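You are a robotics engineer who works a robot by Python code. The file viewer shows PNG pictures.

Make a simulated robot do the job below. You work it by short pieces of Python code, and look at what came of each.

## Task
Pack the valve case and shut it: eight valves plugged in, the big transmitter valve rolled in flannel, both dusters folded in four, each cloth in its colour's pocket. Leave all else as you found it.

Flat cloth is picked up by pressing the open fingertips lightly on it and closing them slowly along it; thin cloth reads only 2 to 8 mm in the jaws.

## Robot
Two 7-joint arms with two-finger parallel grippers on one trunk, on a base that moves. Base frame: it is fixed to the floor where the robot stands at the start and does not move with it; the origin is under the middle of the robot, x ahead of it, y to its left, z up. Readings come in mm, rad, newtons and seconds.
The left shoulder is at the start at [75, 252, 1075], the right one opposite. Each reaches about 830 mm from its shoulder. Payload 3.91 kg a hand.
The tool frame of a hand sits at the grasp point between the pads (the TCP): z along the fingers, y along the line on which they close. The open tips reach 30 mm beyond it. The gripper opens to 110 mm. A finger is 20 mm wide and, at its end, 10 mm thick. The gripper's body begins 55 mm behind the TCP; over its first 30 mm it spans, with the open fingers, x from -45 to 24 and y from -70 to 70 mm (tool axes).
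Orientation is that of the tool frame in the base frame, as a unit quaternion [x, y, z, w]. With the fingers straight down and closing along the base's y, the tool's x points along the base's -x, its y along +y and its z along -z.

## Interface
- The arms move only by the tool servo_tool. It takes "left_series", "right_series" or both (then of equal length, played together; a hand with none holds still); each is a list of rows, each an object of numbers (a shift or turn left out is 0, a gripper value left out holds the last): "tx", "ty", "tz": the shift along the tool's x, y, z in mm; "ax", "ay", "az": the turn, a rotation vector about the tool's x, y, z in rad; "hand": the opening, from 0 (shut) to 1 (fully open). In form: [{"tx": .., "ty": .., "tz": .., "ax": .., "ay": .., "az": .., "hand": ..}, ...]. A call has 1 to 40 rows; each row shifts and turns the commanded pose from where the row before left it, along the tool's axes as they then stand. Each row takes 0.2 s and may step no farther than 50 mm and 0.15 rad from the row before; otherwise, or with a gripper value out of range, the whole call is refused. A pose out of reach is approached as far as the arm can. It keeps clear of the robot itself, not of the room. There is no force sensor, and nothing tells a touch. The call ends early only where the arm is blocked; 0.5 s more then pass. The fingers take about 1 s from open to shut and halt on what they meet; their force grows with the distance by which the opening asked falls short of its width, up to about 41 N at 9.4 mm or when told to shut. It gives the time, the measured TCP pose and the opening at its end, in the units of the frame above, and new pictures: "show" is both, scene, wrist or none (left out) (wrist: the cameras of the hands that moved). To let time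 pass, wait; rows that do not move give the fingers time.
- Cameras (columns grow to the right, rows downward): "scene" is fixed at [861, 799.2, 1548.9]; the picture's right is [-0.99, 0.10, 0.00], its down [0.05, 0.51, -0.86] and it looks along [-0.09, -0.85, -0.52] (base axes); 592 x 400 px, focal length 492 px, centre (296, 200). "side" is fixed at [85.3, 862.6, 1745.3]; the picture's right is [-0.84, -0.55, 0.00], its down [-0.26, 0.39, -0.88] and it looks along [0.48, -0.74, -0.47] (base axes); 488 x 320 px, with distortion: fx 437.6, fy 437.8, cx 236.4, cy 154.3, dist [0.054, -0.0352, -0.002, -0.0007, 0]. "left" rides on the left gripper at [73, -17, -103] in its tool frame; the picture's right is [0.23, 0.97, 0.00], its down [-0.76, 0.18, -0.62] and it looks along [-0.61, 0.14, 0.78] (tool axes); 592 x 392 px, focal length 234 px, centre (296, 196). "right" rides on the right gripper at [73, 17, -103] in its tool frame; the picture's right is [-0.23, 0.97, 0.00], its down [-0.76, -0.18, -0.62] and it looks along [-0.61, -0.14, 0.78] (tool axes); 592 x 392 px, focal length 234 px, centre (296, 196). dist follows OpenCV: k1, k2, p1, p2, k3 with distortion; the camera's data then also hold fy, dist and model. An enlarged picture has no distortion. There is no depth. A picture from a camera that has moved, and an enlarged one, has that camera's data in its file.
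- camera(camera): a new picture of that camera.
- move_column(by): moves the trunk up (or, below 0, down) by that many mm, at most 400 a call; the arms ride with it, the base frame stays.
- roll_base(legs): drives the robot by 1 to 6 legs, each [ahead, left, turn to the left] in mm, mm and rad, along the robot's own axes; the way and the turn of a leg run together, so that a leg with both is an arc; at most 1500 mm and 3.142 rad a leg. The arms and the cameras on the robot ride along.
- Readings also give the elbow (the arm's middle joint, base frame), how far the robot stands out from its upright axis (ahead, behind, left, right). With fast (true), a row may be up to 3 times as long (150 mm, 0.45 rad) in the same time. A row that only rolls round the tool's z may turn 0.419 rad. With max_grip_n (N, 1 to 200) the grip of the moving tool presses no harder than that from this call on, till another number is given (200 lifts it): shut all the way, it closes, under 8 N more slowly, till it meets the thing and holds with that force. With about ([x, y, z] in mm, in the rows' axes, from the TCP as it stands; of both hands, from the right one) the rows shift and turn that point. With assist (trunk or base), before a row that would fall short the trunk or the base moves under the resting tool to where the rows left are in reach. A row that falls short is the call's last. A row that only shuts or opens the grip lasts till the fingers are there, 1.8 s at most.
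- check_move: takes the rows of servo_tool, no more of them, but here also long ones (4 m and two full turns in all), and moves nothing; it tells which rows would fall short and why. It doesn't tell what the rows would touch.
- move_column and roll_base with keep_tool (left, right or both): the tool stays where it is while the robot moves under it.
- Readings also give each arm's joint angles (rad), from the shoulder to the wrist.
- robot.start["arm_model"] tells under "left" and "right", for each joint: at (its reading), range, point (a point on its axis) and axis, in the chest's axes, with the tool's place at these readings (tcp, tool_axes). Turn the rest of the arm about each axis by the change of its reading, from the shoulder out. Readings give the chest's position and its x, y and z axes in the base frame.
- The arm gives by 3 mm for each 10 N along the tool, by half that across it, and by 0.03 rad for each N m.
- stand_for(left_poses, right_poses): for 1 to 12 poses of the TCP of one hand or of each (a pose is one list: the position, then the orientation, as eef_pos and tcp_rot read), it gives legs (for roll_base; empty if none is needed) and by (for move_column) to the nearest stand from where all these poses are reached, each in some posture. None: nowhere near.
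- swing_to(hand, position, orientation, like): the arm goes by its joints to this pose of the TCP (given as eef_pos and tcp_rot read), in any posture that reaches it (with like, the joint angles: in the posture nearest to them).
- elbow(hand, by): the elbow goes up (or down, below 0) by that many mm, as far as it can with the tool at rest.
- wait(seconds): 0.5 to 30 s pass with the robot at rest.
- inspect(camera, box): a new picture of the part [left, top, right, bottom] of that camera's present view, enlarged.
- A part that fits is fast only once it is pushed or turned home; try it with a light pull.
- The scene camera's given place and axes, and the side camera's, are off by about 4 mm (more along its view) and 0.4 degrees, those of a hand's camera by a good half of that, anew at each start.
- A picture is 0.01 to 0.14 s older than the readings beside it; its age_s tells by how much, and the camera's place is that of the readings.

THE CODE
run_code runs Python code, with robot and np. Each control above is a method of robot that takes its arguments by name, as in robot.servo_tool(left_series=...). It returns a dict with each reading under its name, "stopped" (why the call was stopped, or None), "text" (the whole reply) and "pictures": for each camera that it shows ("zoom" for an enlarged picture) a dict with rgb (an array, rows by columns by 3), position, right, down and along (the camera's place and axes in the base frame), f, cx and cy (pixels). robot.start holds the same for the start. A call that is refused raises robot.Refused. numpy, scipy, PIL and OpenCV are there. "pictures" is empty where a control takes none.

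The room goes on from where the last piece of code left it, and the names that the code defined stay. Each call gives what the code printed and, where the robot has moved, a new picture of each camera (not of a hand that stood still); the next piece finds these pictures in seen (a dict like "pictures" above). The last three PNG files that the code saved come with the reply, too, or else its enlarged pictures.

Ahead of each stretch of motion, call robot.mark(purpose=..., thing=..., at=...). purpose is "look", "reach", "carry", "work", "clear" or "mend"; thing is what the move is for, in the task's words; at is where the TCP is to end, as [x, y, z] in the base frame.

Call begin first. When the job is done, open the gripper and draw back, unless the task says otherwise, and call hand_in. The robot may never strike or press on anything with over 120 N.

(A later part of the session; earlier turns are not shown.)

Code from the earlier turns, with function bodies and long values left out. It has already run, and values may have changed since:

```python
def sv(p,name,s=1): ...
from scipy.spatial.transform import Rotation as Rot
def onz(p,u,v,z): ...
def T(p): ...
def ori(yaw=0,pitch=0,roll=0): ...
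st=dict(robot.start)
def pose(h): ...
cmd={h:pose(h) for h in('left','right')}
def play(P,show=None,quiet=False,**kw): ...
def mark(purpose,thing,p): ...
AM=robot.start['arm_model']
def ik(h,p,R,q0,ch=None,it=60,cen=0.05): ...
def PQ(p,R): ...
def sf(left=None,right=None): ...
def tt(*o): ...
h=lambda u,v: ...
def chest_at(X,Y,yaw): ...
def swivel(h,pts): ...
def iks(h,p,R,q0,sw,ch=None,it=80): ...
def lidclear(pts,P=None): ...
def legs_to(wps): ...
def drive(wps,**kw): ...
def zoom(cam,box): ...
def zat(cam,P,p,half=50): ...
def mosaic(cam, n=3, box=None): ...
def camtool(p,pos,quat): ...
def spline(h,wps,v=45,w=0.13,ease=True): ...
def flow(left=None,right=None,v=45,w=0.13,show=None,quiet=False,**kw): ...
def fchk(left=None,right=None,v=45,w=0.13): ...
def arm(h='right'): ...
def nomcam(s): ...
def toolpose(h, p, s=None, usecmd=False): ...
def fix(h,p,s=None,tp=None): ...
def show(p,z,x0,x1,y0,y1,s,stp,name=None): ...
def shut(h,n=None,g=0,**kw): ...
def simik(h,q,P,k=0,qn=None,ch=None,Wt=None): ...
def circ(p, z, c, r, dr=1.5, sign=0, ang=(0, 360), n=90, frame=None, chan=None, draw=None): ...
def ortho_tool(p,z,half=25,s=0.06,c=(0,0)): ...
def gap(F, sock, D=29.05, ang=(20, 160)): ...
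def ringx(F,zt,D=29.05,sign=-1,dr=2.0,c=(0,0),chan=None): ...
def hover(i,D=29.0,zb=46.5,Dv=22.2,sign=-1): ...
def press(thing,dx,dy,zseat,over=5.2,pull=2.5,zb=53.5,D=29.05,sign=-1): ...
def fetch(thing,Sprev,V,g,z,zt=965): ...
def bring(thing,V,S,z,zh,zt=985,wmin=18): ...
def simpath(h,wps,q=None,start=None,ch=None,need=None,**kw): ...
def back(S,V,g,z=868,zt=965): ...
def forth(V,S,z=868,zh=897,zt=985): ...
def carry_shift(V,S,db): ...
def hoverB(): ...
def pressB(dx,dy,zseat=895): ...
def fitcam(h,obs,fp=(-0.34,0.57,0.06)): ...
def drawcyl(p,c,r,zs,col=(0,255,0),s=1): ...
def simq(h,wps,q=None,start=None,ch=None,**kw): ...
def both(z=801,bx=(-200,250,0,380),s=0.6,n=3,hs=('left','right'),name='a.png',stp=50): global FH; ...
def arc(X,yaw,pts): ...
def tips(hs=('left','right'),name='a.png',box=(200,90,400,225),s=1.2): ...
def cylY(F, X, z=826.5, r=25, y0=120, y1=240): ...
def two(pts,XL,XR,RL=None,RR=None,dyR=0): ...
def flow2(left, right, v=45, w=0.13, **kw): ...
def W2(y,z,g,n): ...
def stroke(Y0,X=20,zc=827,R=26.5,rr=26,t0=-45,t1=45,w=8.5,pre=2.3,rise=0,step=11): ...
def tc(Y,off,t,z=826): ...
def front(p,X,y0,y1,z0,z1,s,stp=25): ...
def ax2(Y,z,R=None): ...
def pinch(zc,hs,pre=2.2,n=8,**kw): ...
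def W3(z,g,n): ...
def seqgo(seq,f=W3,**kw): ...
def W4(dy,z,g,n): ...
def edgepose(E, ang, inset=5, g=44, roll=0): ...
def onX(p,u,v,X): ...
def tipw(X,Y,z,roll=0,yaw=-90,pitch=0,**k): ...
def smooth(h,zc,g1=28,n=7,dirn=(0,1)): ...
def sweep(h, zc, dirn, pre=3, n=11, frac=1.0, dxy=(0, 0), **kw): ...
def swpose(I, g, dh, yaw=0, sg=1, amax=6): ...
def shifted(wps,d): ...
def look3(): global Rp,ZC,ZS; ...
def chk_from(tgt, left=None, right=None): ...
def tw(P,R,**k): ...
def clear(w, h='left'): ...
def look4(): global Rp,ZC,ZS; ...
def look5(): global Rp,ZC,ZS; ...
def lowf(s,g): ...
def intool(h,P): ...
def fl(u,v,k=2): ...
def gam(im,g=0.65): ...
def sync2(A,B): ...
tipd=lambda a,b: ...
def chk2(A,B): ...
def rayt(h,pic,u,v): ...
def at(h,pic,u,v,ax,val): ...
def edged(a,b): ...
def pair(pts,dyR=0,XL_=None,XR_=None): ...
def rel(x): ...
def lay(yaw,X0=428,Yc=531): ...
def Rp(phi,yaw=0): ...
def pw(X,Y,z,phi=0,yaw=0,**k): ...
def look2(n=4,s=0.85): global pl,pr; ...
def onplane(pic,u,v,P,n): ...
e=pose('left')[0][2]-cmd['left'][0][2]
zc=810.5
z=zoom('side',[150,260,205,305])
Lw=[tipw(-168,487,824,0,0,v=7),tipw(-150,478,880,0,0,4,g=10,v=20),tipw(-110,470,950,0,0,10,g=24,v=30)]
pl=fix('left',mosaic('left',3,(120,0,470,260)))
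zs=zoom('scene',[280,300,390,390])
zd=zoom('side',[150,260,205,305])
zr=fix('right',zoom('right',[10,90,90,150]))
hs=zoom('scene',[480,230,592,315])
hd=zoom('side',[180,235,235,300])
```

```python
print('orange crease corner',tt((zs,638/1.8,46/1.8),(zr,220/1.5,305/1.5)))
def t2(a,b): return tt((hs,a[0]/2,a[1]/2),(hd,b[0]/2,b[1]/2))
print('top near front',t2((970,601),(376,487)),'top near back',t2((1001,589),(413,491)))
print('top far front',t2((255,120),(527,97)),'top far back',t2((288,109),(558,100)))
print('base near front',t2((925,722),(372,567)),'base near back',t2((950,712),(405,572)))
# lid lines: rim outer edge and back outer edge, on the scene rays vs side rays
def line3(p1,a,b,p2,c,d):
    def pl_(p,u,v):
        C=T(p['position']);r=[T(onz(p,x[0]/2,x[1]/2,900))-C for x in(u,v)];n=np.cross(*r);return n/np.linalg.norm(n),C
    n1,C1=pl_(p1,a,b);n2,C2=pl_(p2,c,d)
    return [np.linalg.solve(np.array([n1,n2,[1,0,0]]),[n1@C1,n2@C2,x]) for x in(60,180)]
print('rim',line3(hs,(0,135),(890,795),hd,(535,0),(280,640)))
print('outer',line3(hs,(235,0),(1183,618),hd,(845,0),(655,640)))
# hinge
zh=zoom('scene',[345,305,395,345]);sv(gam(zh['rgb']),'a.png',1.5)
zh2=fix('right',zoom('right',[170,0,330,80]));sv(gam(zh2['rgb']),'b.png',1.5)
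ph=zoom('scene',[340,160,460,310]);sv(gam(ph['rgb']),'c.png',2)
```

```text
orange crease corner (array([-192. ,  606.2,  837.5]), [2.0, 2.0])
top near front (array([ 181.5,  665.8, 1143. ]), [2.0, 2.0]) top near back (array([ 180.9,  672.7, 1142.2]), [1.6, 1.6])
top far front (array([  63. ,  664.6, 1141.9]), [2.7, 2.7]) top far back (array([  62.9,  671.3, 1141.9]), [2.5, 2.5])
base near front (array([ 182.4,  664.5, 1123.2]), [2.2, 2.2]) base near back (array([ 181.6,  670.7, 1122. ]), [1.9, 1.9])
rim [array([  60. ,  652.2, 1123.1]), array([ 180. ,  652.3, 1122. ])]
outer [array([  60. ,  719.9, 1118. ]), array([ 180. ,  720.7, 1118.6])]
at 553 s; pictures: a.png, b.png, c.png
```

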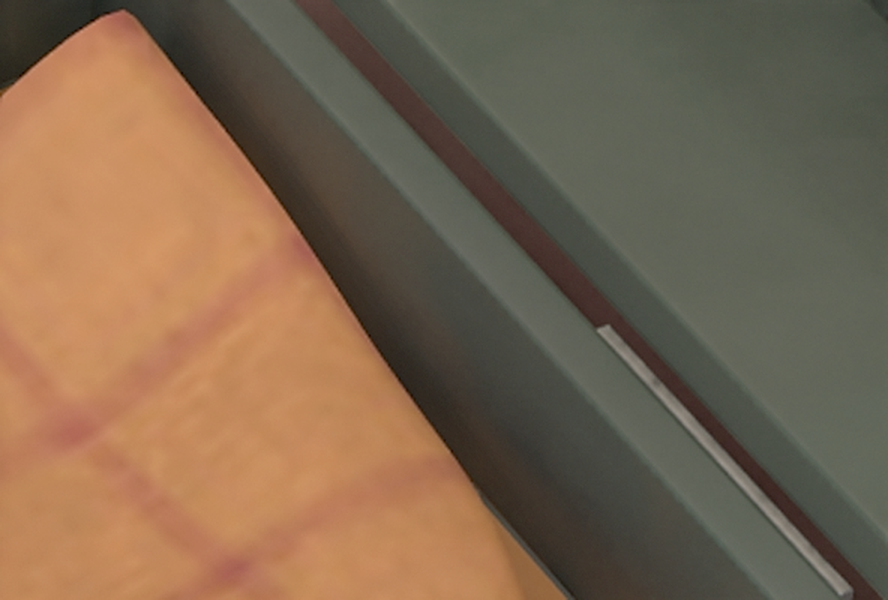

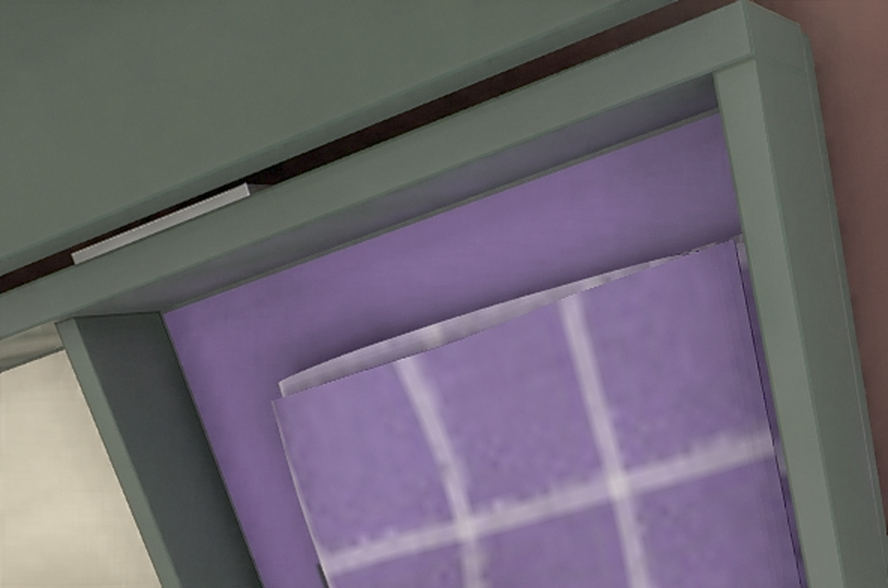

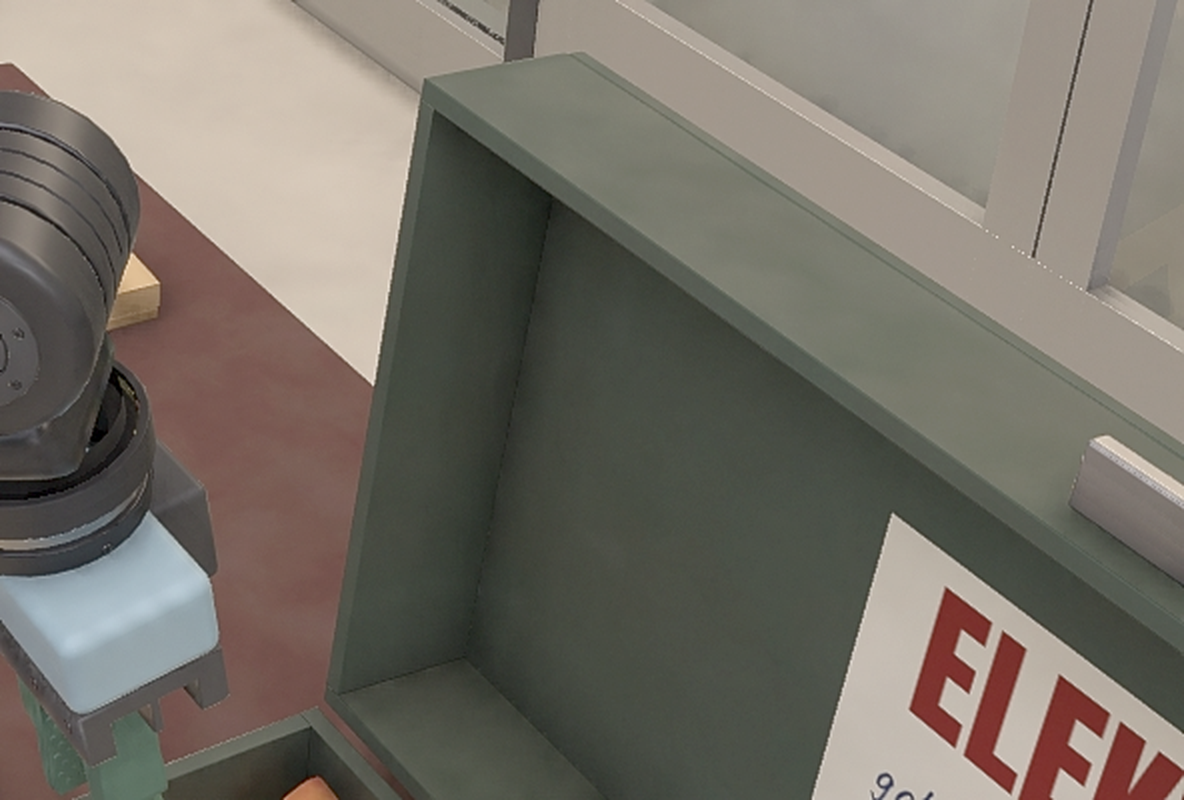

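```python
HY,HZ=627.,848.;UT=296.;NB=19.7;NF=11.7;XH=100.
def lidpt(th,u,n):
    t=np.radians(th);return np.array([HY-u*np.cos(t)+n*np.sin(t),HZ+u*np.sin(t)+n*np.cos(t)])
def hw(th,p,g,t,back=0,gam_=0,**k):
    # jaws centred on the bar; p: pitch of the fingers from straight down toward +Y; t: how far the tips pass the middle of the bar's top
    be=np.radians(p-(90-th));f=np.array([np.sin(be),-np.cos(be)]);c=np.array([np.cos(be),np.sin(be)])  # in (n,u)
    top=np.array([(NB+NF)/2,UT]);tipc=top+t*f
    lo=min(np.array([NF,UT])@c,np.array([NF,UT-max(0,t+4*np.sin(be))/np.cos(be)])@c);hi=max(np.array([NB,UT])@c,np.array([NB,UT-max(0,t-4*np.sin(be))/np.cos(be)])@c)
    tipc=tipc+c*((lo+hi)/2-tipc@c)
    low=min((tipc+s*c*(g/2+e)-f*d)[1] for s in(-1,1) for e,d in((0,0),(6,0),(10,4)))-(UT-21.5)
    tipc=tipc-back*f
    y,z=lidpt(th,tipc[1],tipc[0]);R=Rot.from_euler('x',p,degrees=True).as_matrix()@ori(-90,gam_,0)
    w=tw([XH,y,z],R,g=g,**k);w['info']=(th,round(np.degrees(be)),'need',round(hi-lo,1),'g',g,'gap to lid',round(low,1),'tip',round(y),round(z));return w
def arc():
    return [hw(*a) for a in[(95,26,19,8),(87,26,17,10),(79,26,15,12),(71,27,13,14),(62,30,12,16),(52,38,12,16),(42,46,12,16),(32,54,12,15),(22,61,13,14),(12,67,14,13),(5,70,15,12),(0,72,16,12)]]
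A_=arc()
for w in A_: print(w['info'],clear(w)[2])
pre=[tipw(0,520,1100,-12,-45,8,g=28),hw(95,26,28,8,back=45),hw(95,26,24,8,back=20)]
fchk(left=pre+A_);q_=simq('left',pre+A_[:1]);simq('left',pre+A_)
print(st['trunk travel left (down, up)'],np.round(AM['left']['range'],2).tolist())
```

```text
(95, 31, 'need', np.float64(12.9), 'g', 19, 'gap to lid', np.float64(5.1), 'tip', 669, 1133) 379
(87, 23, 'need', np.float64(12.3), 'g', 17, 'gap to lid', np.float64(5.7), 'tip', 629, 1134) 380
(79, 15, 'need', np.float64(11.2), 'g', 15, 'gap to lid', np.float64(6.0), 'tip', 590, 1130) 376
(71, 8, 'need', np.float64(10.0), 'g', 13, 'gap to lid', np.float64(5.8), 'tip', 551, 1120) 364
(62, 2, 'need', np.float64(8.6), 'g', 12, 'gap to lid', np.float64(5.1), 'tip', 510, 1103) 341
(52, 0, 'need', np.float64(8.0), 'g', 12, 'gap to lid', np.float64(5.5), 'tip', 467, 1078) 302
(42, -2, 'need', np.float64(8.6), 'g', 12, 'gap to lid', np.float64(5.1), 'tip', 429, 1047) 256
(32, -4, 'need', np.float64(9.0), 'g', 12, 'gap to lid', np.float64(5.7), 'tip', 397, 1010) 203
(22, -7, 'need', np.float64(9.7), 'g', 13, 'gap to lid', np.float64(6.0), 'tip', 371, 967) 147
(12, -11, 'need', np.float64(10.5), 'g', 14, 'gap to lid', np.float64(6.0), 'tip', 353, 921) 90
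(5, -15, 'need', np.float64(11.2), 'g', 15, 'gap to lid', np.float64(6.0), 'tip', 345, 887) 50
(0, -18, 'need', np.float64(11.9), 'g', 16, 'gap to lid', np.float64(5.1), 'tip', 343, 862) 22
26 rows: every row is in reach
15 end q [2.04, 0.09, -1.86, 0.61, 1.7, -1.22, -1.04] elbow [ -20.   289.4 1306.4] low elbow 1283 margin 0.49 j 2 err 0.0
26 end q [1.58, 0.22, -2.57, 2.1, -0.14, -1.9, 0.93] elbow [ -76.3  277.4 1138.7] low elbow 1139 margin 0.0 j 3 err 1.4
[-489.0, 26.0] [[-1.15, 2.97], [-0.4, 2.57], [-2.57, 2.57], [0.03, 2.51], [-2.86, 2.86], [-2.01, 2.01], [-3.0, 3.0]]
at 553 s; pictures: scene, side
```

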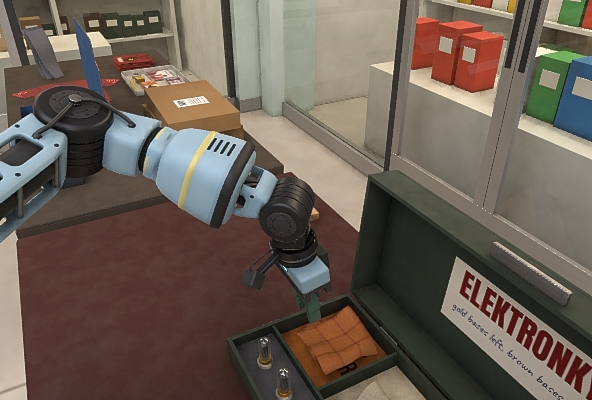

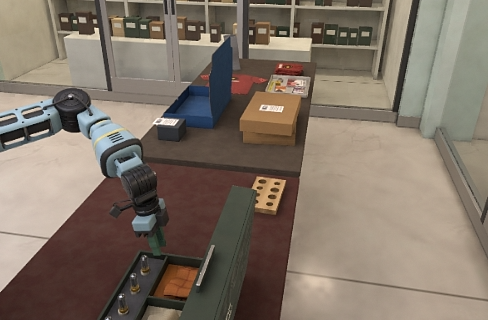

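```python
def arc(G=15):
    L=[(95,21,18,10),(87,22,16,12),(79,23,14,14),(71,25,13,15),(62,30,12,16),(52,38,12,16),(42,46,12,15.5),(32,54,12,14.5),(22,61,13,13.5),(12,66,14,12.5),(5,69,15,11.5),(0,70,16,11)]
    return [hw(*a,gam_=G*np.clip((55-a[0])/45,0,1)) for a in L]
def out(G): return [hw(0,70,22,11,back=25,gam_=G),tw([70,270,935],Rot.from_euler('x',50,degrees=True).as_matrix()@ori(-90,G,0),g=60),tw([30,230,1010],Rot.from_euler('x',30,degrees=True).as_matrix()@ori(-80,G,0),g=110)]
pre=[tipw(0,530,1105,-12,-45,8,g=28),hw(95,21,28,10,back=50),hw(95,21,24,10,back=22)]
for w in arc(): print(w['info'],clear(w)[2])
for G in(0,15,25):
    print(G);fchk(left=pre+arc(G)+out(G));simq('left',pre+arc(G)[:1]);simq('left',pre+arc(G));simq('left',pre+arc(G)+out(G)[:1])
```

```text
(95, 26, 'need', np.float64(12.9), 'g', 18, 'gap to lid', np.float64(4.7), 'tip', 669, 1131) 385
(87, 19, 'need', np.float64(12.1), 'g', 16, 'gap to lid', np.float64(4.9), 'tip', 630, 1132) 385
(79, 12, 'need', np.float64(11.0), 'g', 14, 'gap to lid', np.float64(4.8), 'tip', 590, 1128) 379
(71, 6, 'need', np.float64(9.6), 'g', 13, 'gap to lid', np.float64(5.2), 'tip', 551, 1119) 367
(62, 2, 'need', np.float64(8.6), 'g', 12, 'gap to lid', np.float64(5.1), 'tip', 510, 1103) 341
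(52, 0, 'need', np.float64(8.0), 'g', 12, 'gap to lid', np.float64(5.5), 'tip', 467, 1078) 302
(42, -2, 'need', np.float64(8.5), 'g', 12, 'gap to lid', np.float64(5.6), 'tip', 429, 1047) 254
(32, -4, 'need', np.float64(9.0), 'g', 12, 'gap to lid', np.float64(6.2), 'tip', 396, 1010) 201
(22, -7, 'need', np.float64(9.7), 'g', 13, 'gap to lid', np.float64(6.5), 'tip', 371, 968) 145
(12, -12, 'need', np.float64(10.7), 'g', 14, 'gap to lid', np.float64(6.3), 'tip', 353, 921) 88
(5, -16, 'need', np.float64(11.3), 'g', 15, 'gap to lid', np.float64(6.2), 'tip', 345, 887) 49
(0, -20, 'need', np.float64(12.0), 'g', 16, 'gap to lid', np.float64(5.6), 'tip', 342, 862) 22
0
32 rows: left hand would fall short: row 28, 29, 30, 31, 32 (row 28: joint 4 at its end (1 is at the shoulder); short by 9.0 mm and 0.035 rad; the last pose is in reach with the trunk moved by -300.0 mm; with assist the robot looks for a place from which the rows are in reach)
15 end q [2.0, -0.06, -1.84, 0.27, 1.78, -1.34, -1.24] elbow [  29.3  288.8 1291.3] low elbow 1283 margin 0.2 j 4 err 4.9
26 end q [1.66, 0.13, -2.57, 2.13, -0.01, -1.88, 1.06] elbow [ -45.7  288.1 1163.9] low elbow 993 margin 0.0 j 1 err 29.6
26 end q [1.58, 0.21, -2.57, 2.19, -0.11, -1.96, 0.93] elbow [ -72.7  278.4 1140. ] low elbow 1140 margin 0.0 j 3 err 2.8
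15
32 rows: left hand would fall short: row 28, 29, 30, 31, 32 (row 28: joint 4 at its end (1 is at the shoulder); short by 17.0 mm and 0.052 rad; the last pose is in reach with the trunk moved by -300.0 mm; with assist the robot looks for a place from which the rows are in reach)
15 end q [2.0, -0.06, -1.84, 0.27, 1.78, -1.34, -1.24] elbow [  29.3  288.8 1291.3] low elbow 1283 margin 0.2 j 4 err 4.9
26 end q [-1.15, -0.4, -2.57, 0.03, -2.86, -2.01, 3.0] elbow [ 126.  -336.6 1204.8] low elbow 1205 margin 0.0 j 1 err 943.2
26 end q [1.54, 0.49, -2.55, 2.23, -0.55, -1.65, 0.76] elbow [-162.   247.4 1134.8] low elbow 1135 margin 0.01 j 3 err 0.0
25
32 rows: left hand would fall short: row 28, 29, 30, 31, 32 (row 28: joint 4 at its end (1 is at the shoulder); short by 8.0 mm and 0.035 rad; the last pose is in reach with the trunk moved by -300.0 mm; with assist the robot looks for a place from which the rows are in reach)
15 end q [2.0, -0.06, -1.84, 0.27, 1.78, -1.34, -1.24] elbow [  29.3  288.8 1291.3] low elbow 1283 margin 0.2 j 4 err 4.9
26 end q [1.51, 0.69, -2.46, 2.14, -0.77, -1.29, 0.76] elbow [-215.   214.4 1136.1] low elbow 1136 margin 0.09 j 4 err 0.0
27 end q [1.5, 0.7, -2.48, 2.21, -0.79, -1.35, 0.72] elbow [-219.5  209.6 1133.2] low elbow 1133 margin 0.09 j 3 err 0.0
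at 553 s; pictures: scene, side
```

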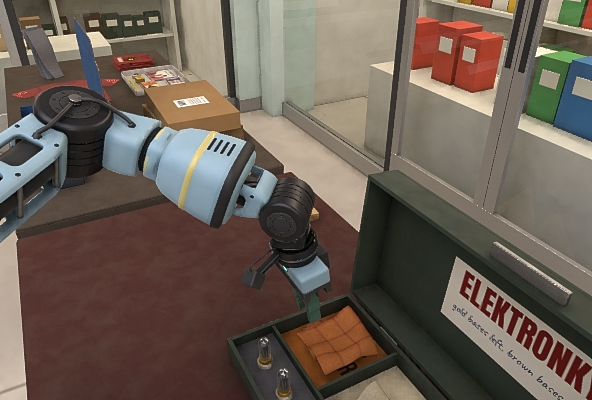

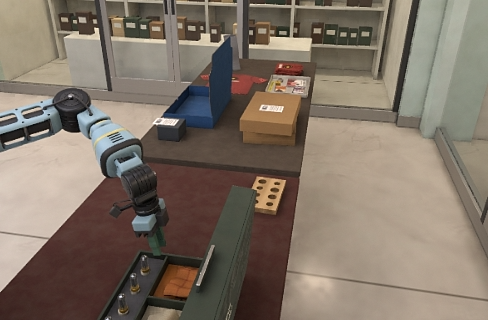

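```python
def arc(G=12):
    L=[(95,24,18,9.5),(87,24,16.5,11.5),(79,24,14,13.5),(71,26,13,15),(62,30,12,16),(52,38,12,16),(42,46,12,15.5),(32,54,12,14.5),(22,61,13,13.5),(12,66,14,12.5),(5,69,15,11.5),(0,70,16,11)]
    return [hw(*a,gam_=G*np.clip((55-a[0])/45,0,1)) for a in L]
Lw=[tipw(-20,520,1090,-10,-40,8,g=26),hw(95,24,24,9.5,back=55),hw(95,24,22,9.5,back=20,v=16)]
Lw[1]['p']=Lw[1]['p']+[-15,-12,0]
Rw=[pw(545,440,1010,12,0,g=60,v=30),pw(570,340,1020,5,15,g=80,v=30)]
P=spline('left',Lw)
print([np.round(p+30*R[:,2]).tolist() for p,R,g in P])
if fchk(left=Lw+arc(),right=Rw):
    mark('reach','lid of the valve case',Lw[-1]['p'])
    flow(left=Lw,right=Rw)
    pl=fix('left',mosaic('left',4,(200,40,400,250)));sv(gam(pl['rgb']),'a.png',1.2)
    hs=zoom('scene',[480,200,592,315]);hd=zoom('side',[180,225,235,300])
    sv(gam(hs['rgb']),'b.png',1.8);sv(gam(hd['rgb']),'c.png',2)
```

```text
[[-102.0, 473.0, 965.0], [-85.0, 480.0, 994.0], [-69.0, 489.0, 1021.0], [-53.0, 498.0, 1046.0], [-37.0, 508.0, 1069.0], [-22.0, 518.0, 1088.0], [-7.0, 531.0, 1105.0], [10.0, 547.0, 1122.0], [26.0, 564.0, 1139.0], [43.0, 581.0, 1154.0], [58.0, 599.0, 1167.0], [71.0, 615.0, 1176.0], [81.0, 630.0, 1181.0], [89.0, 642.0, 1180.0], [95.0, 651.0, 1170.0], [99.0, 658.0, 1157.0], [100.0, 661.0, 1150.0]]
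28 rows: every row is in reach
t 556.9
left [ 101.6  648.6 1176.6] err [ 1.6 -0.4 -0.6] rot err [-0.   0.1 -0.1] open 23.2 q [2.06, 0.08, -1.85, 0.58, 1.72, -1.28, -1.07] elb [ -18.1  284.7 1313.7]
right [ 575.9  335.1 1050.2] err [ 2.1 -0.6  0.8] rot err [ 0.2 -0.1 -0. ] open 79.3 q [2.18, 1.31, -1.99, 2.13, -1.54, 1.27, 0.55] elb [ 798.3   74.2 1265.2]
at 557 s; pictures: scene, right, left, side, a.png, b.png, c.png
```

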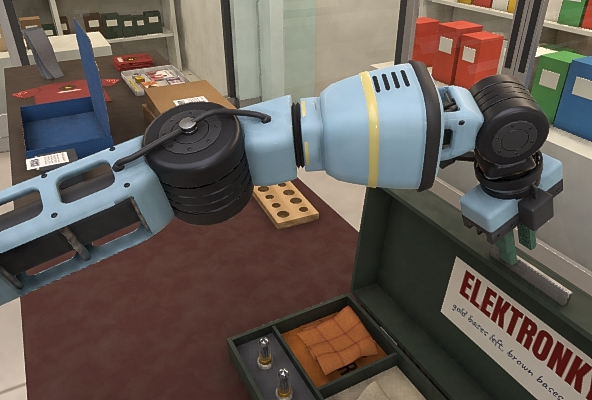

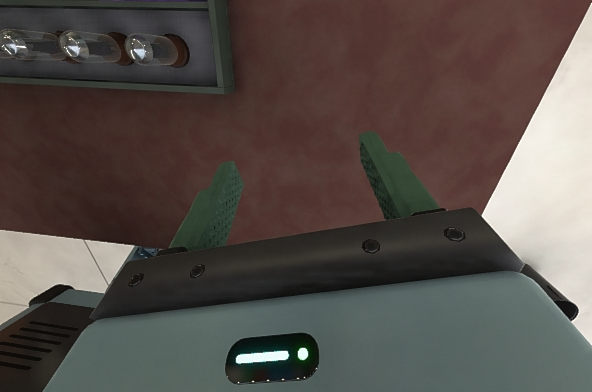

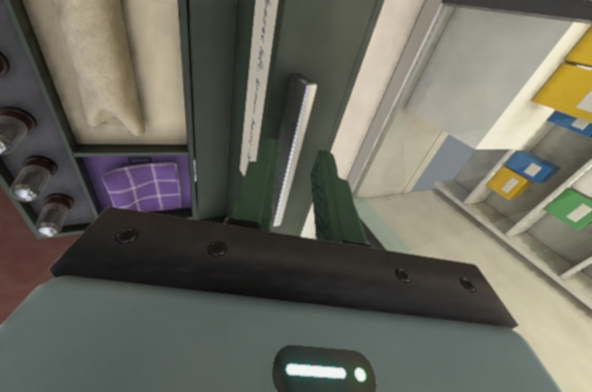

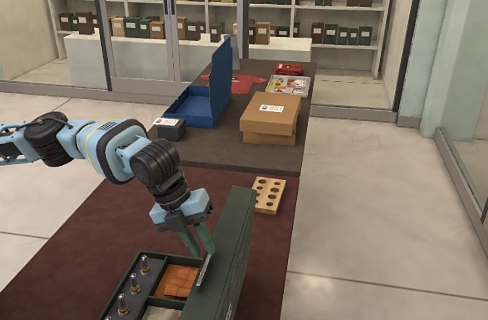

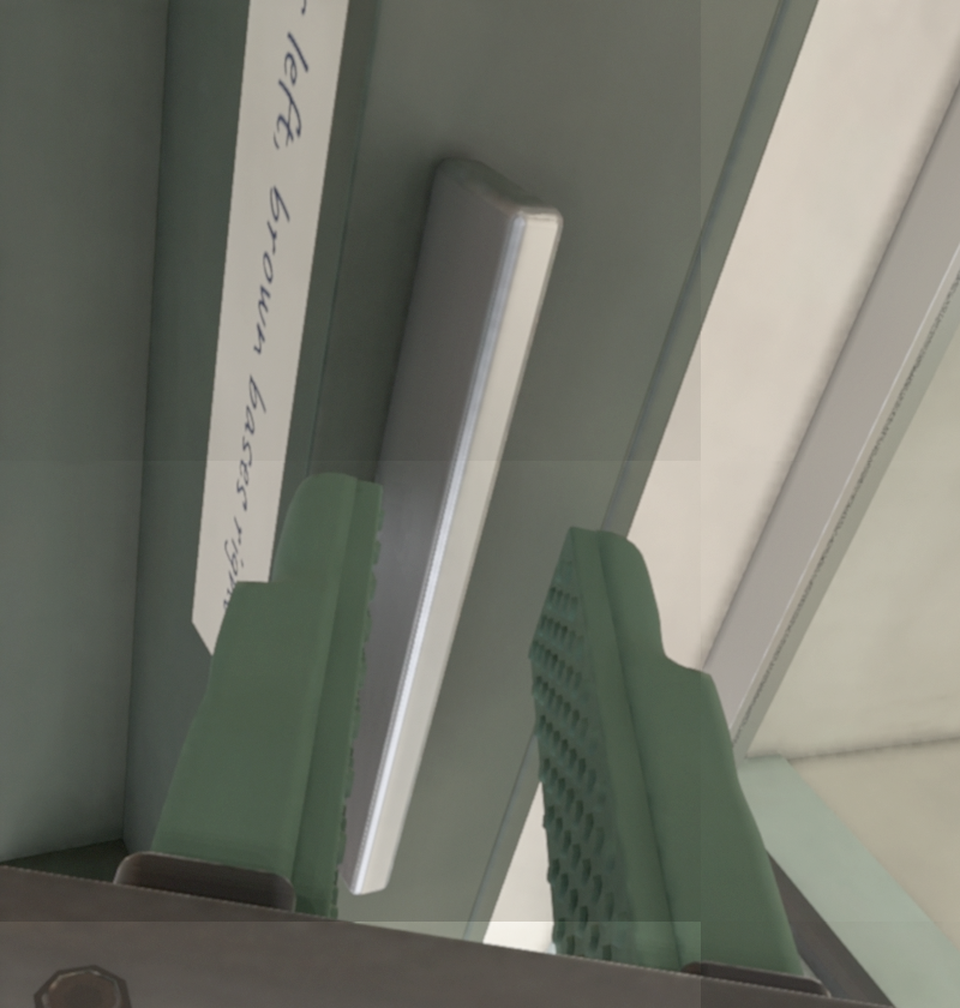

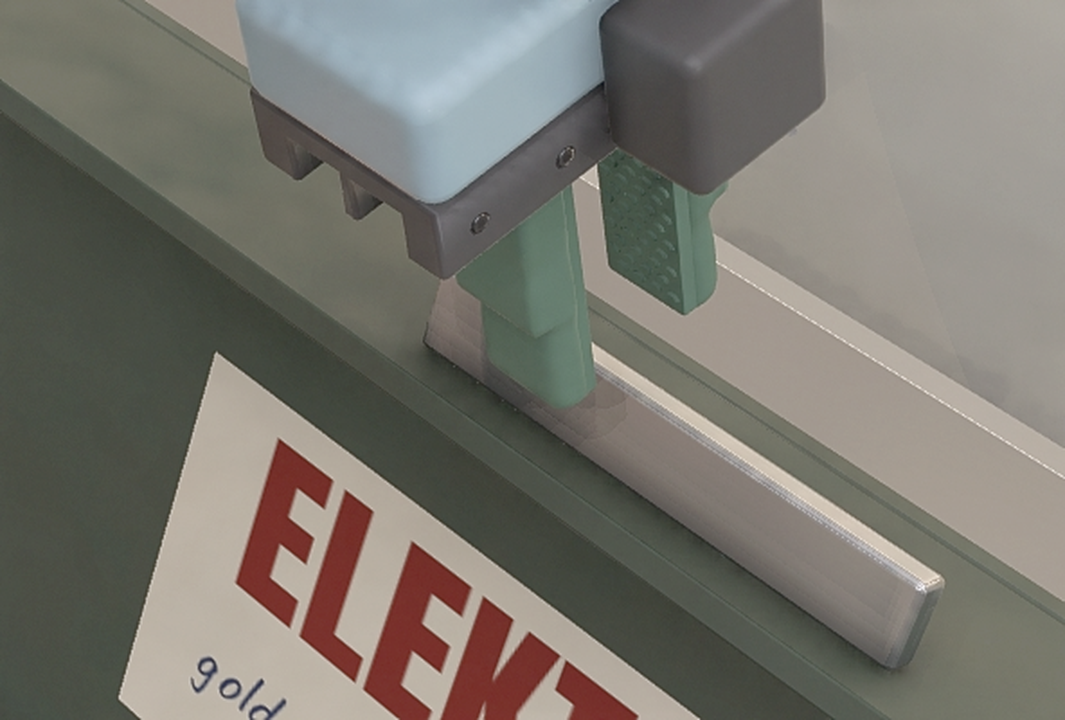

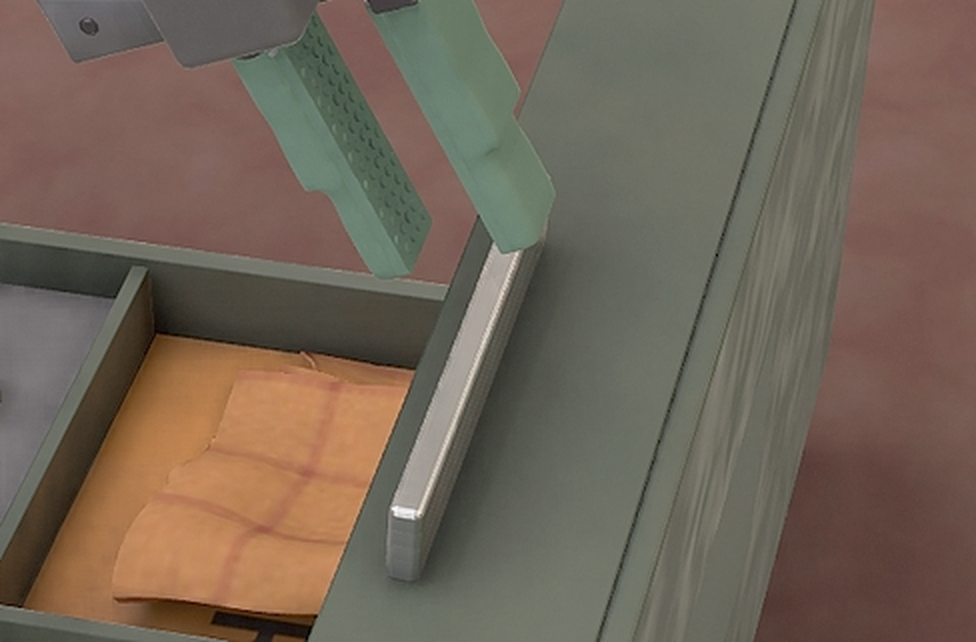

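```python
p,R=pose('left');g=st['left_opening'];tip=p+30*R[:,2];c_=R[:,1]*np.sign(R[1,1])
print('kin rear inner +X corner',tip+c_*g/2+[10,0,0],'front',tip-c_*g/2+[10,0,0])
print('seen rear',tt((hs,683/1.8,314/1.8),(hd,500/2,251/2)))
print('handle top near front',tt((hs,918/1.8,591/1.8),(hd,391/2,510/2)))
k2=1/1.2
for X in(60,62,64): print(X,onX(pl,516*k2,210*k2,X),onX(pl,564*k2,214*k2,X),onX(pl,434*k2,162*k2,X),'|',onX(pl,353*k2,894*k2,X+120),onX(pl,386*k2,889*k2,X+120))
print('hand+scene',tt((pl,353*k2,894*k2),(hs,918/1.8,591/1.8)),tt((pl,434*k2,162*k2),(hs,424/1.8,342/1.8)))
print('hand cam own fingertip',onX(pl,571*k2,527*k2,tip[0]-10),onX(pl,383*k2,485*k2,tip[0]-10))
```

```text
kin rear inner +X corner [ 111.6  671.4 1153.9] front [ 111.5  650.2 1144.5]
seen rear (array([ 113.9,  673. , 1160.5]), [2.5, 2.5])
handle top near front (array([ 181. ,  665.5, 1141.9]), [2.0, 2.0])
60 [  60.   664.4 1133.7] [  60.   671.9 1132.4] [  60.   661.  1115.7] | [ 180.   664.9 1133.9] [ 180.   671.5 1133.9]
62 [  62.   669.1 1125.4] [  62.   677.1 1123.9] [  62.   665.5 1106.2] | [ 182.   665.9 1132.2] [ 182.   672.6 1132.2]
64 [  64.   673.8 1117. ] [  64.   682.3 1115.5] [  64.   670.  1096.7] | [ 184.   666.8 1130.5] [ 184.   673.6 1130.5]
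hand+scene (array([ 177.6,  665.6, 1139.1]), [3.5, 3.5]) (array([  60.2,  660.4, 1123. ]), [3.0, 3.0])
hand cam own fingertip [  91.6  671.8 1154. ] [  91.6  649.5 1143.6]
at 557 s; pictures: none, as the robot has not moved
```

```python
HY,HZ=626.3,848.;UT=289.;NF=12.6;NB=20.4
print(lidpt(95,UT,NF),lidpt(95,UT,NB))
def arc(G=12):
    L=[(95,24,18,9.5),(87,24,16.5,11),(79,24,14,13),(71,26,13,14.5),(62,30,12,15.5),(52,38,12,15.5),(42,46,12,15),(32,54,12,14),(22,61,13,13),(12,66,14,12),(5,69,15,11),(0,70,16,10.5)]
    return [hw(*a,gam_=G*np.clip((55-a[0])/45,0,1)) for a in L]
A_=arc()
mark('reach','lid of the valve case',A_[0]['p'])
flow(left=[hw(95,24,21,9.5,back=8,v=12),dict(A_[0],v=6)])
def lookh():
    global pl
    pl=fix('left',zoom('left',[220,40,380,240]));sv(gam(pl['rgb']),'a.png',2)
    sv(gam(zoom('side',[110,200,240,320])['rgb']),'b.png',2)
lookh()
```

```text
[ 664.  1134.8] [ 671.8 1134.1]
t 557.9
left [ 101.4  655.3 1151.3] err [ 1.4 -1.4 -0.6] rot err [-0.   0.1 -0.1] open 17.9 q [2.01, 0.05, -1.84, 0.52, 1.7, -1.25, -1.09] elb [  -7.4  289.9 1296.6]
at 558 s; pictures: scene, left, side, a.png, b.png
```

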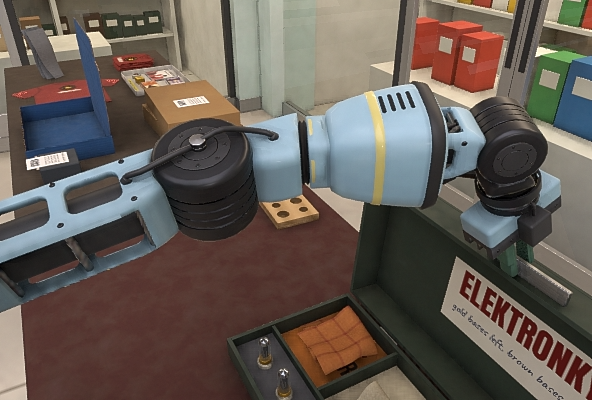

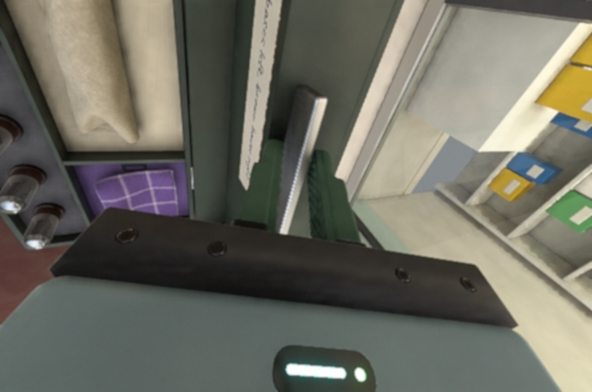

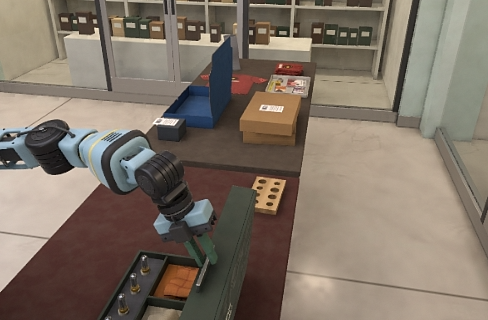

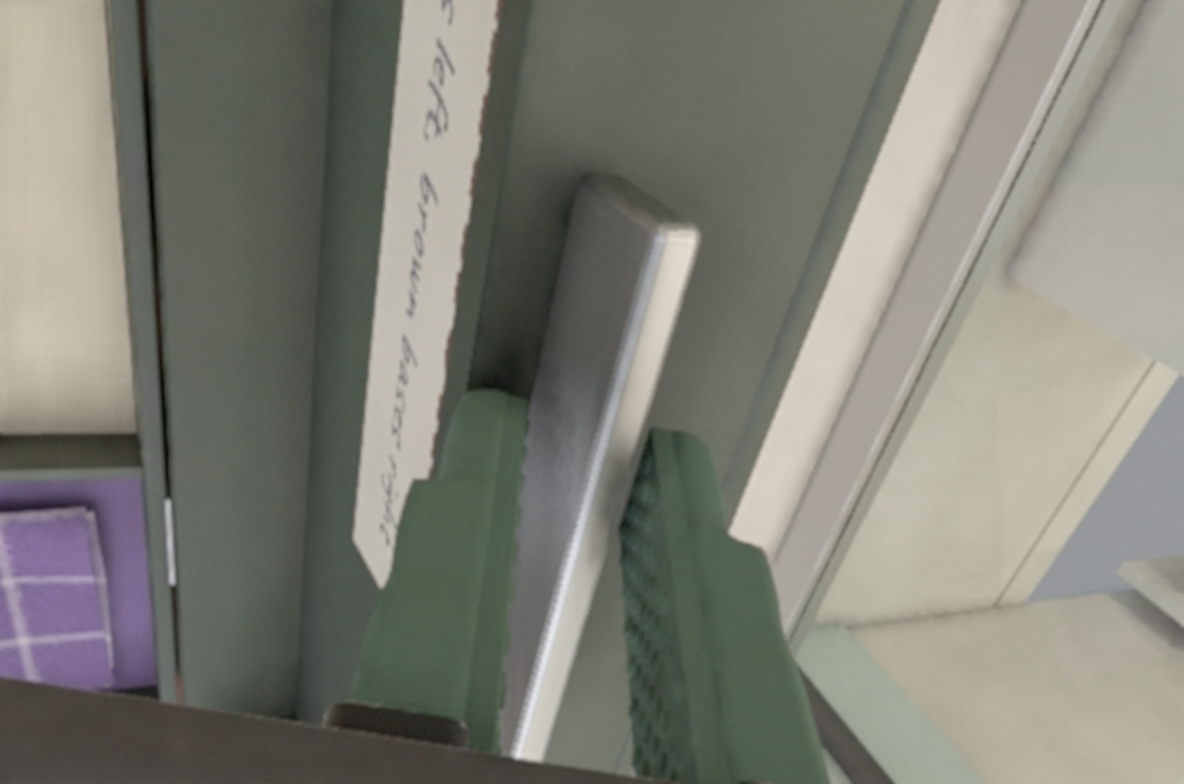

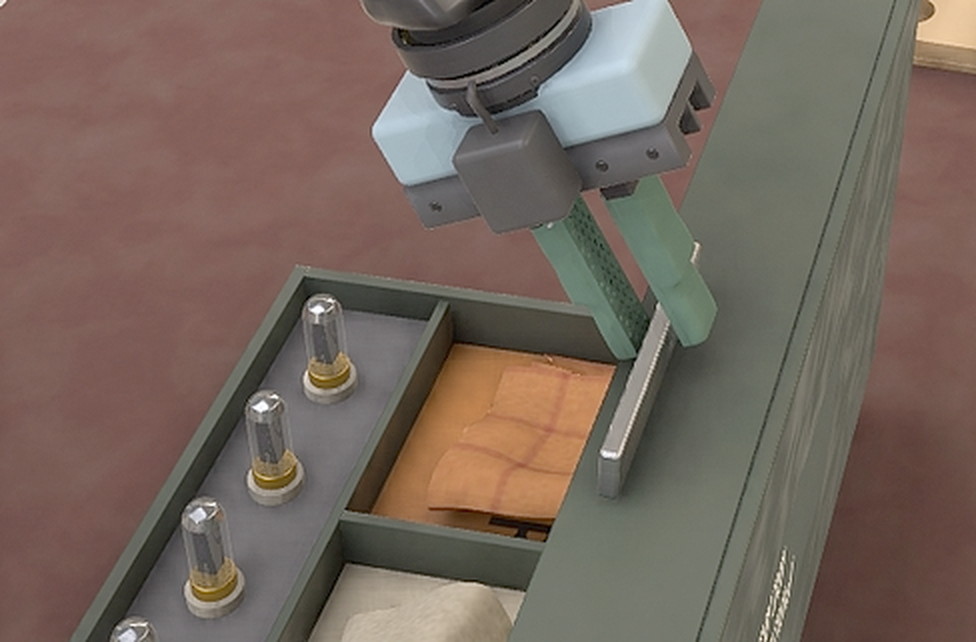

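```python
def arc2(G=12):
    L=[(91,24,18,10.5),(86,24,18,11),(79,24,14.5,13),(71,26,14.5,14.5),(62,30,14.5,15),(52,38,14.5,15),(42,46,14.5,15),(32,54,14.5,14),(22,61,14.5,13),(12,66,14.5,12),(5,69,14.5,11),(0,70,14.5,10.5)]
    return [hw(*a,gam_=G*np.clip((55-a[0])/45,0,1)) for a in L]
A_=arc2()
Wp=[dict(A_[0],v=8),dict(A_[1],v=12)]+[dict(w,v=18) for w in A_[2:6]]
P=spline('left',Wp);P=[(p,R,(18 if (p+30*R[:,2])[1]>605 else 14.5)/110) for p,R,g in P]
mark('work','lid of the valve case',A_[5]['p'])
play({'left':P});lookh()
```

```text
t 561.5
left [ 100.9  452.9 1099.1] err [1.3 0.7 1.4] rot err [ 0.1 -0.1  0.1] open 15.6 q [2.26, 0.56, -2.08, 2.02, 1.1, -1.11, 0.05] elb [-172.1  233.7 1355.2]
at 562 s; pictures: scene, left, side, a.png, b.png
```

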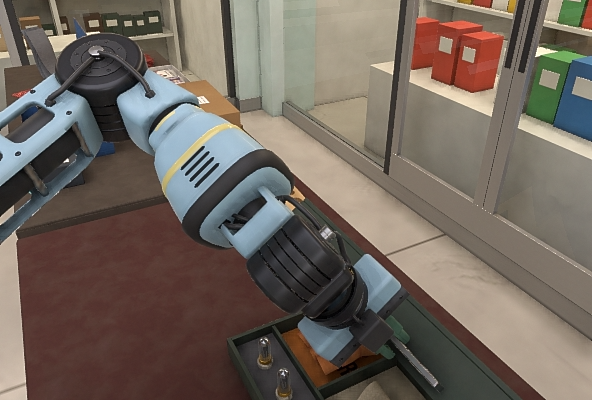

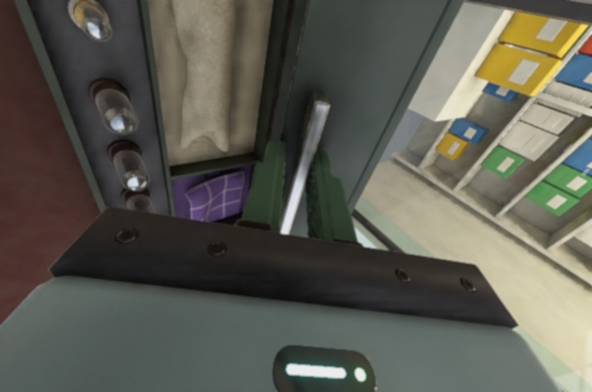

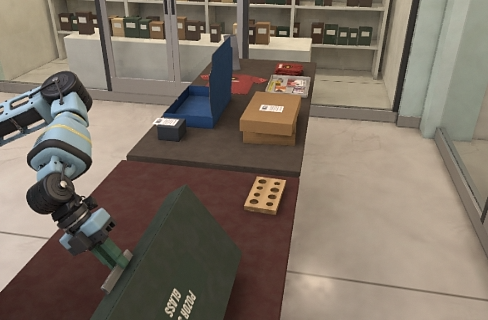

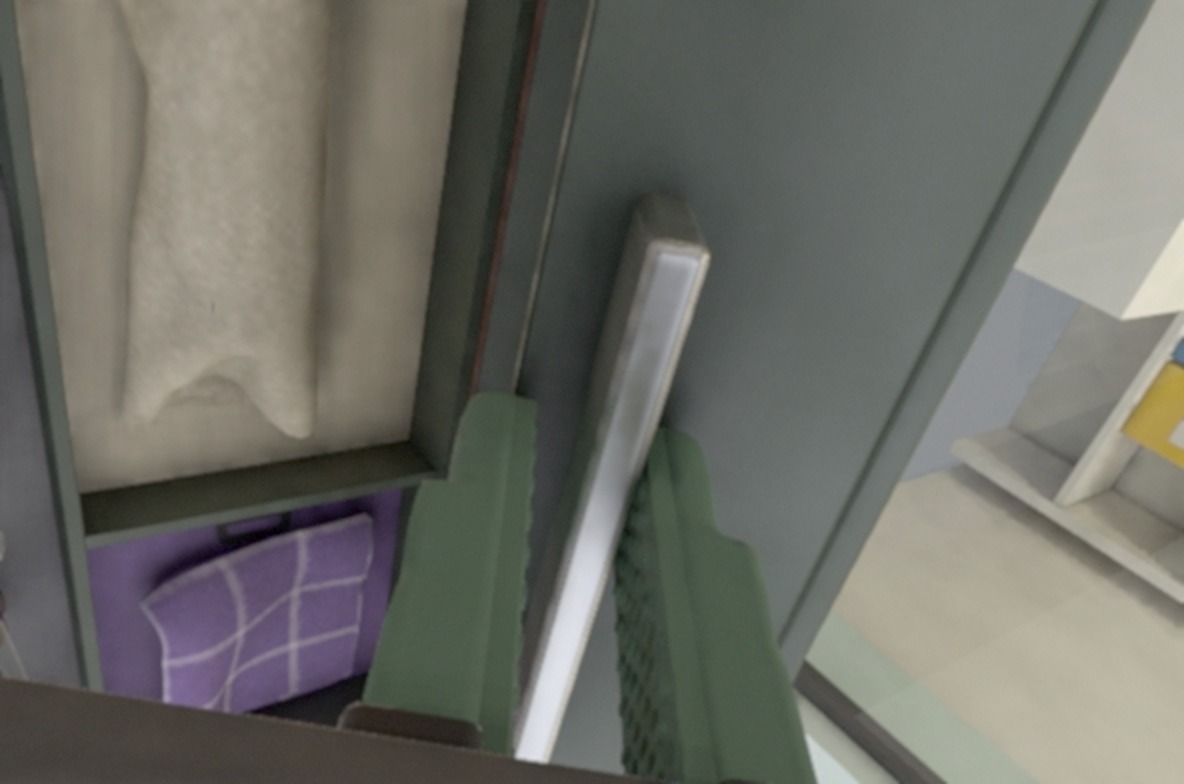

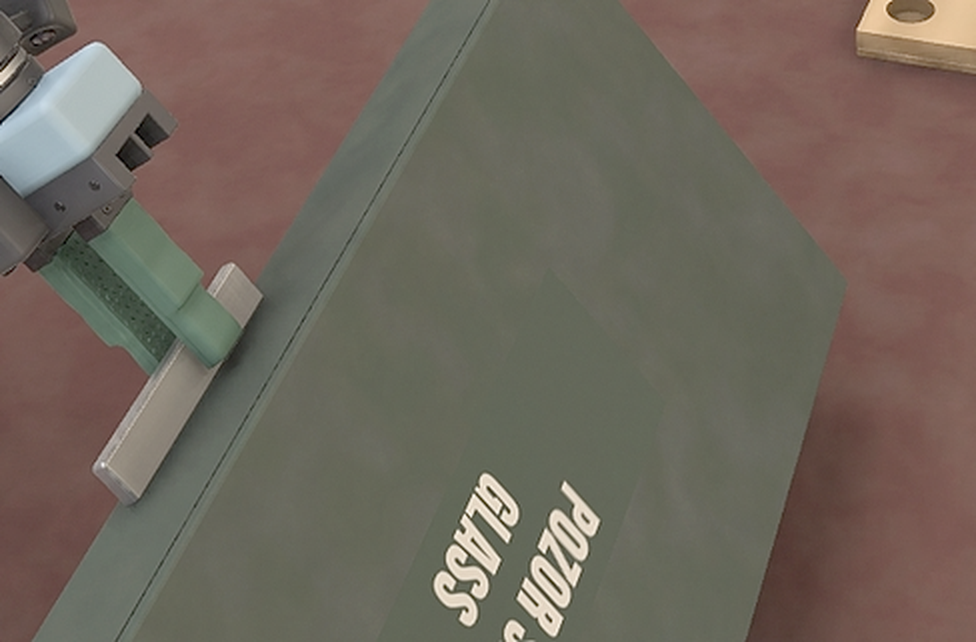

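```python
def hcorner(u,v):
    a=onX(pl,u/2,v/2,60.);d=a[1:]-[HY,HZ];return np.round(a,1),round(float(np.hypot(*d)),1)
print(hcorner(651,240),hcorner(710,252),'expected r',np.hypot(UT,NF),np.hypot(UT,NB))
Wp=[dict(w,v=18) for w in A_[6:10]]
if fchk(left=Wp+A_[10:]):
    mark('work','lid of the valve case',A_[9]['p'])
    flow(left=Wp);lookh()
```

```text
(array([  60. ,  461.6, 1087. ]), 290.2) (array([  60. ,  468.3, 1090.8]), 289.7) expected r 289.27454087769286 289.71910534170854
14 rows: every row is in reach
t 564.6
left [ 95.1 330.  932.1] err [ 1.  -1.7 -0.4] rot err [ 0.2  0.2 -0.2] open 15.0 q [1.5, 0.71, -2.19, 2.32, -0.38, -1.47, 0.45] elb [-218.8  213.6 1136.4]
at 565 s; pictures: scene, left, side, a.png, b.png
```

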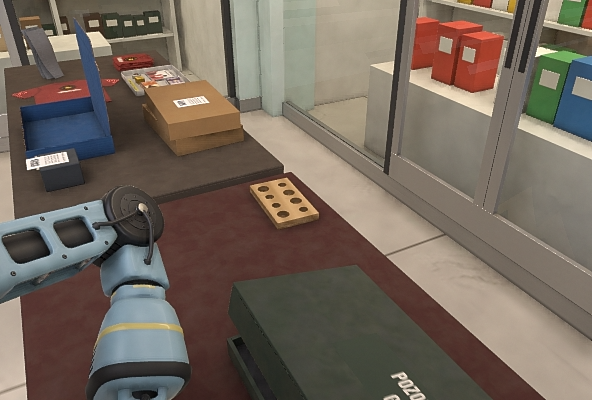

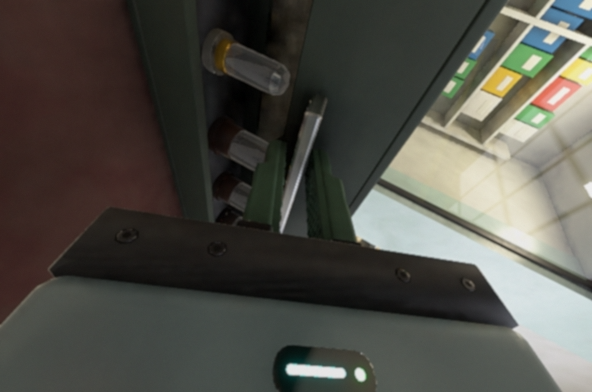

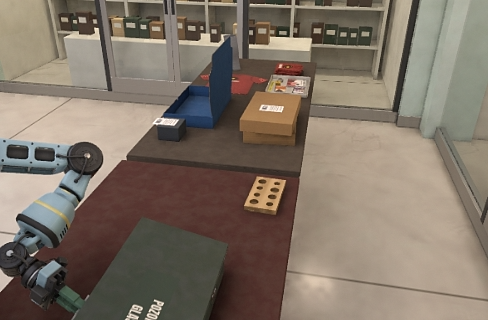

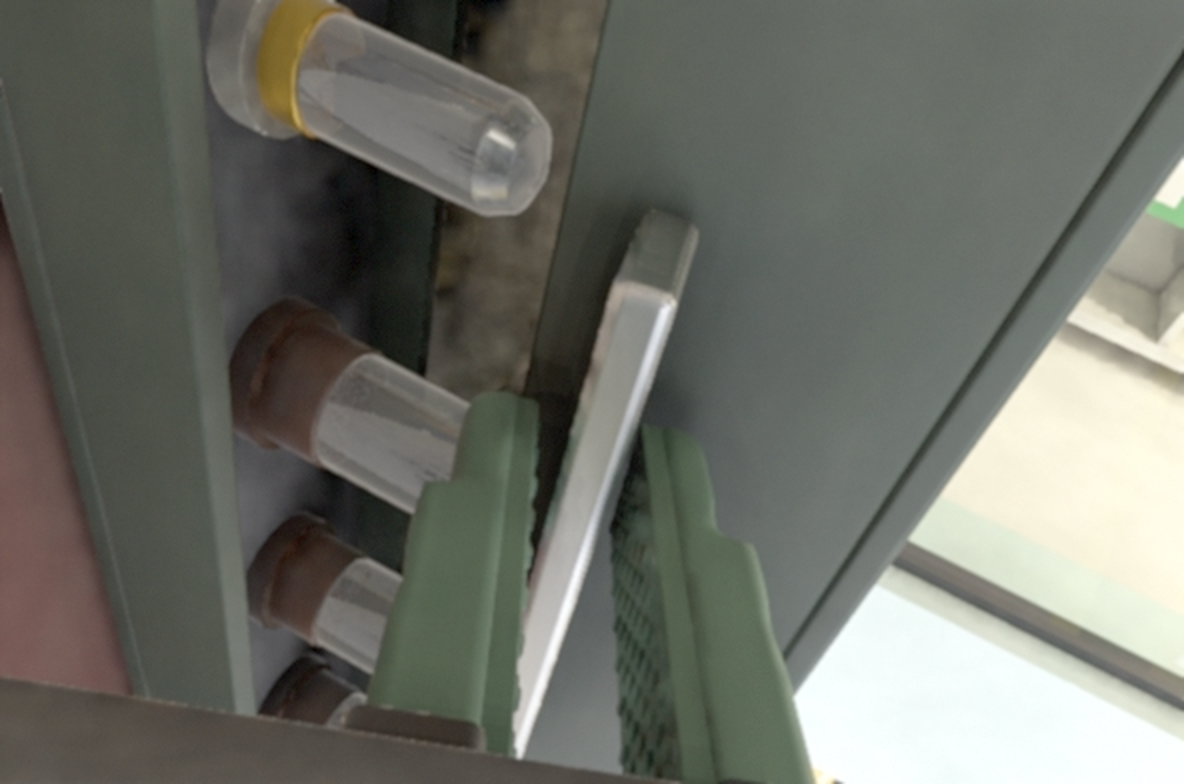

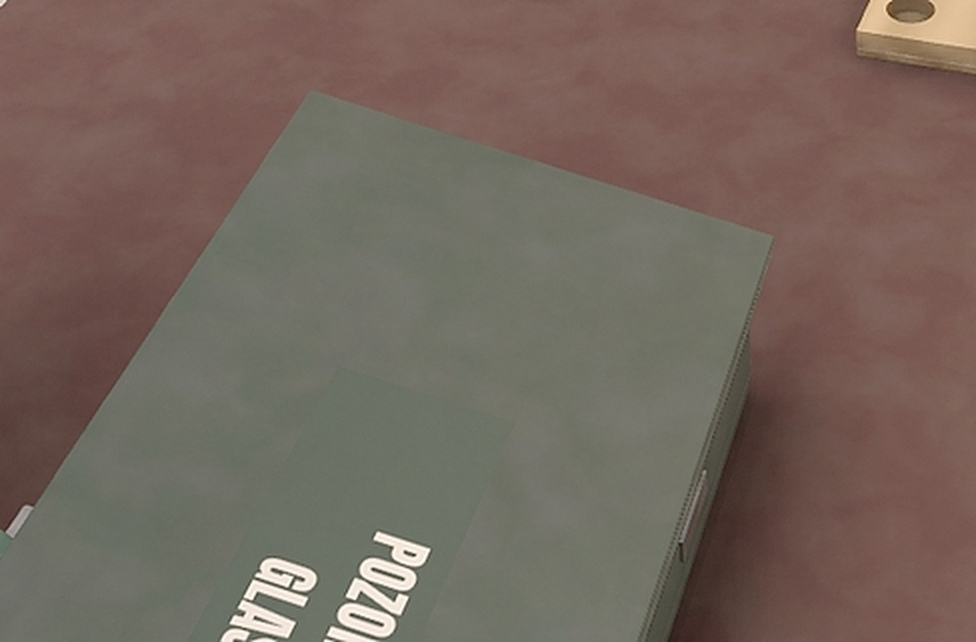

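```python
Wp=[hw(5,69,14.5,11.5,gam_=12,v=12),hw(-0.3,70,14.5,11.5,gam_=12,v=6)]
mark('work','lid of the valve case',Wp[-1]['p'])
flow(left=Wp);lookh()
sv(gam(zoom('scene',[205,300,335,400])['rgb']),'b.png',2)
sv(gam(fix('right',zoom('right',[60,0,260,130]))['rgb']),'c.png',1.5)
```

```text
t 566.6
left [ 94.6 319.5 871.5] err [ 0.8 -1.8  0.2] rot err [-0.2  0.  -0.3] open 15.0 q [1.3, 0.68, -2.18, 2.15, -0.61, -1.44, 0.5] elb [-211.4  191.2 1088. ]
at 567 s; pictures: scene, left, side, a.png, b.png, c.png
```

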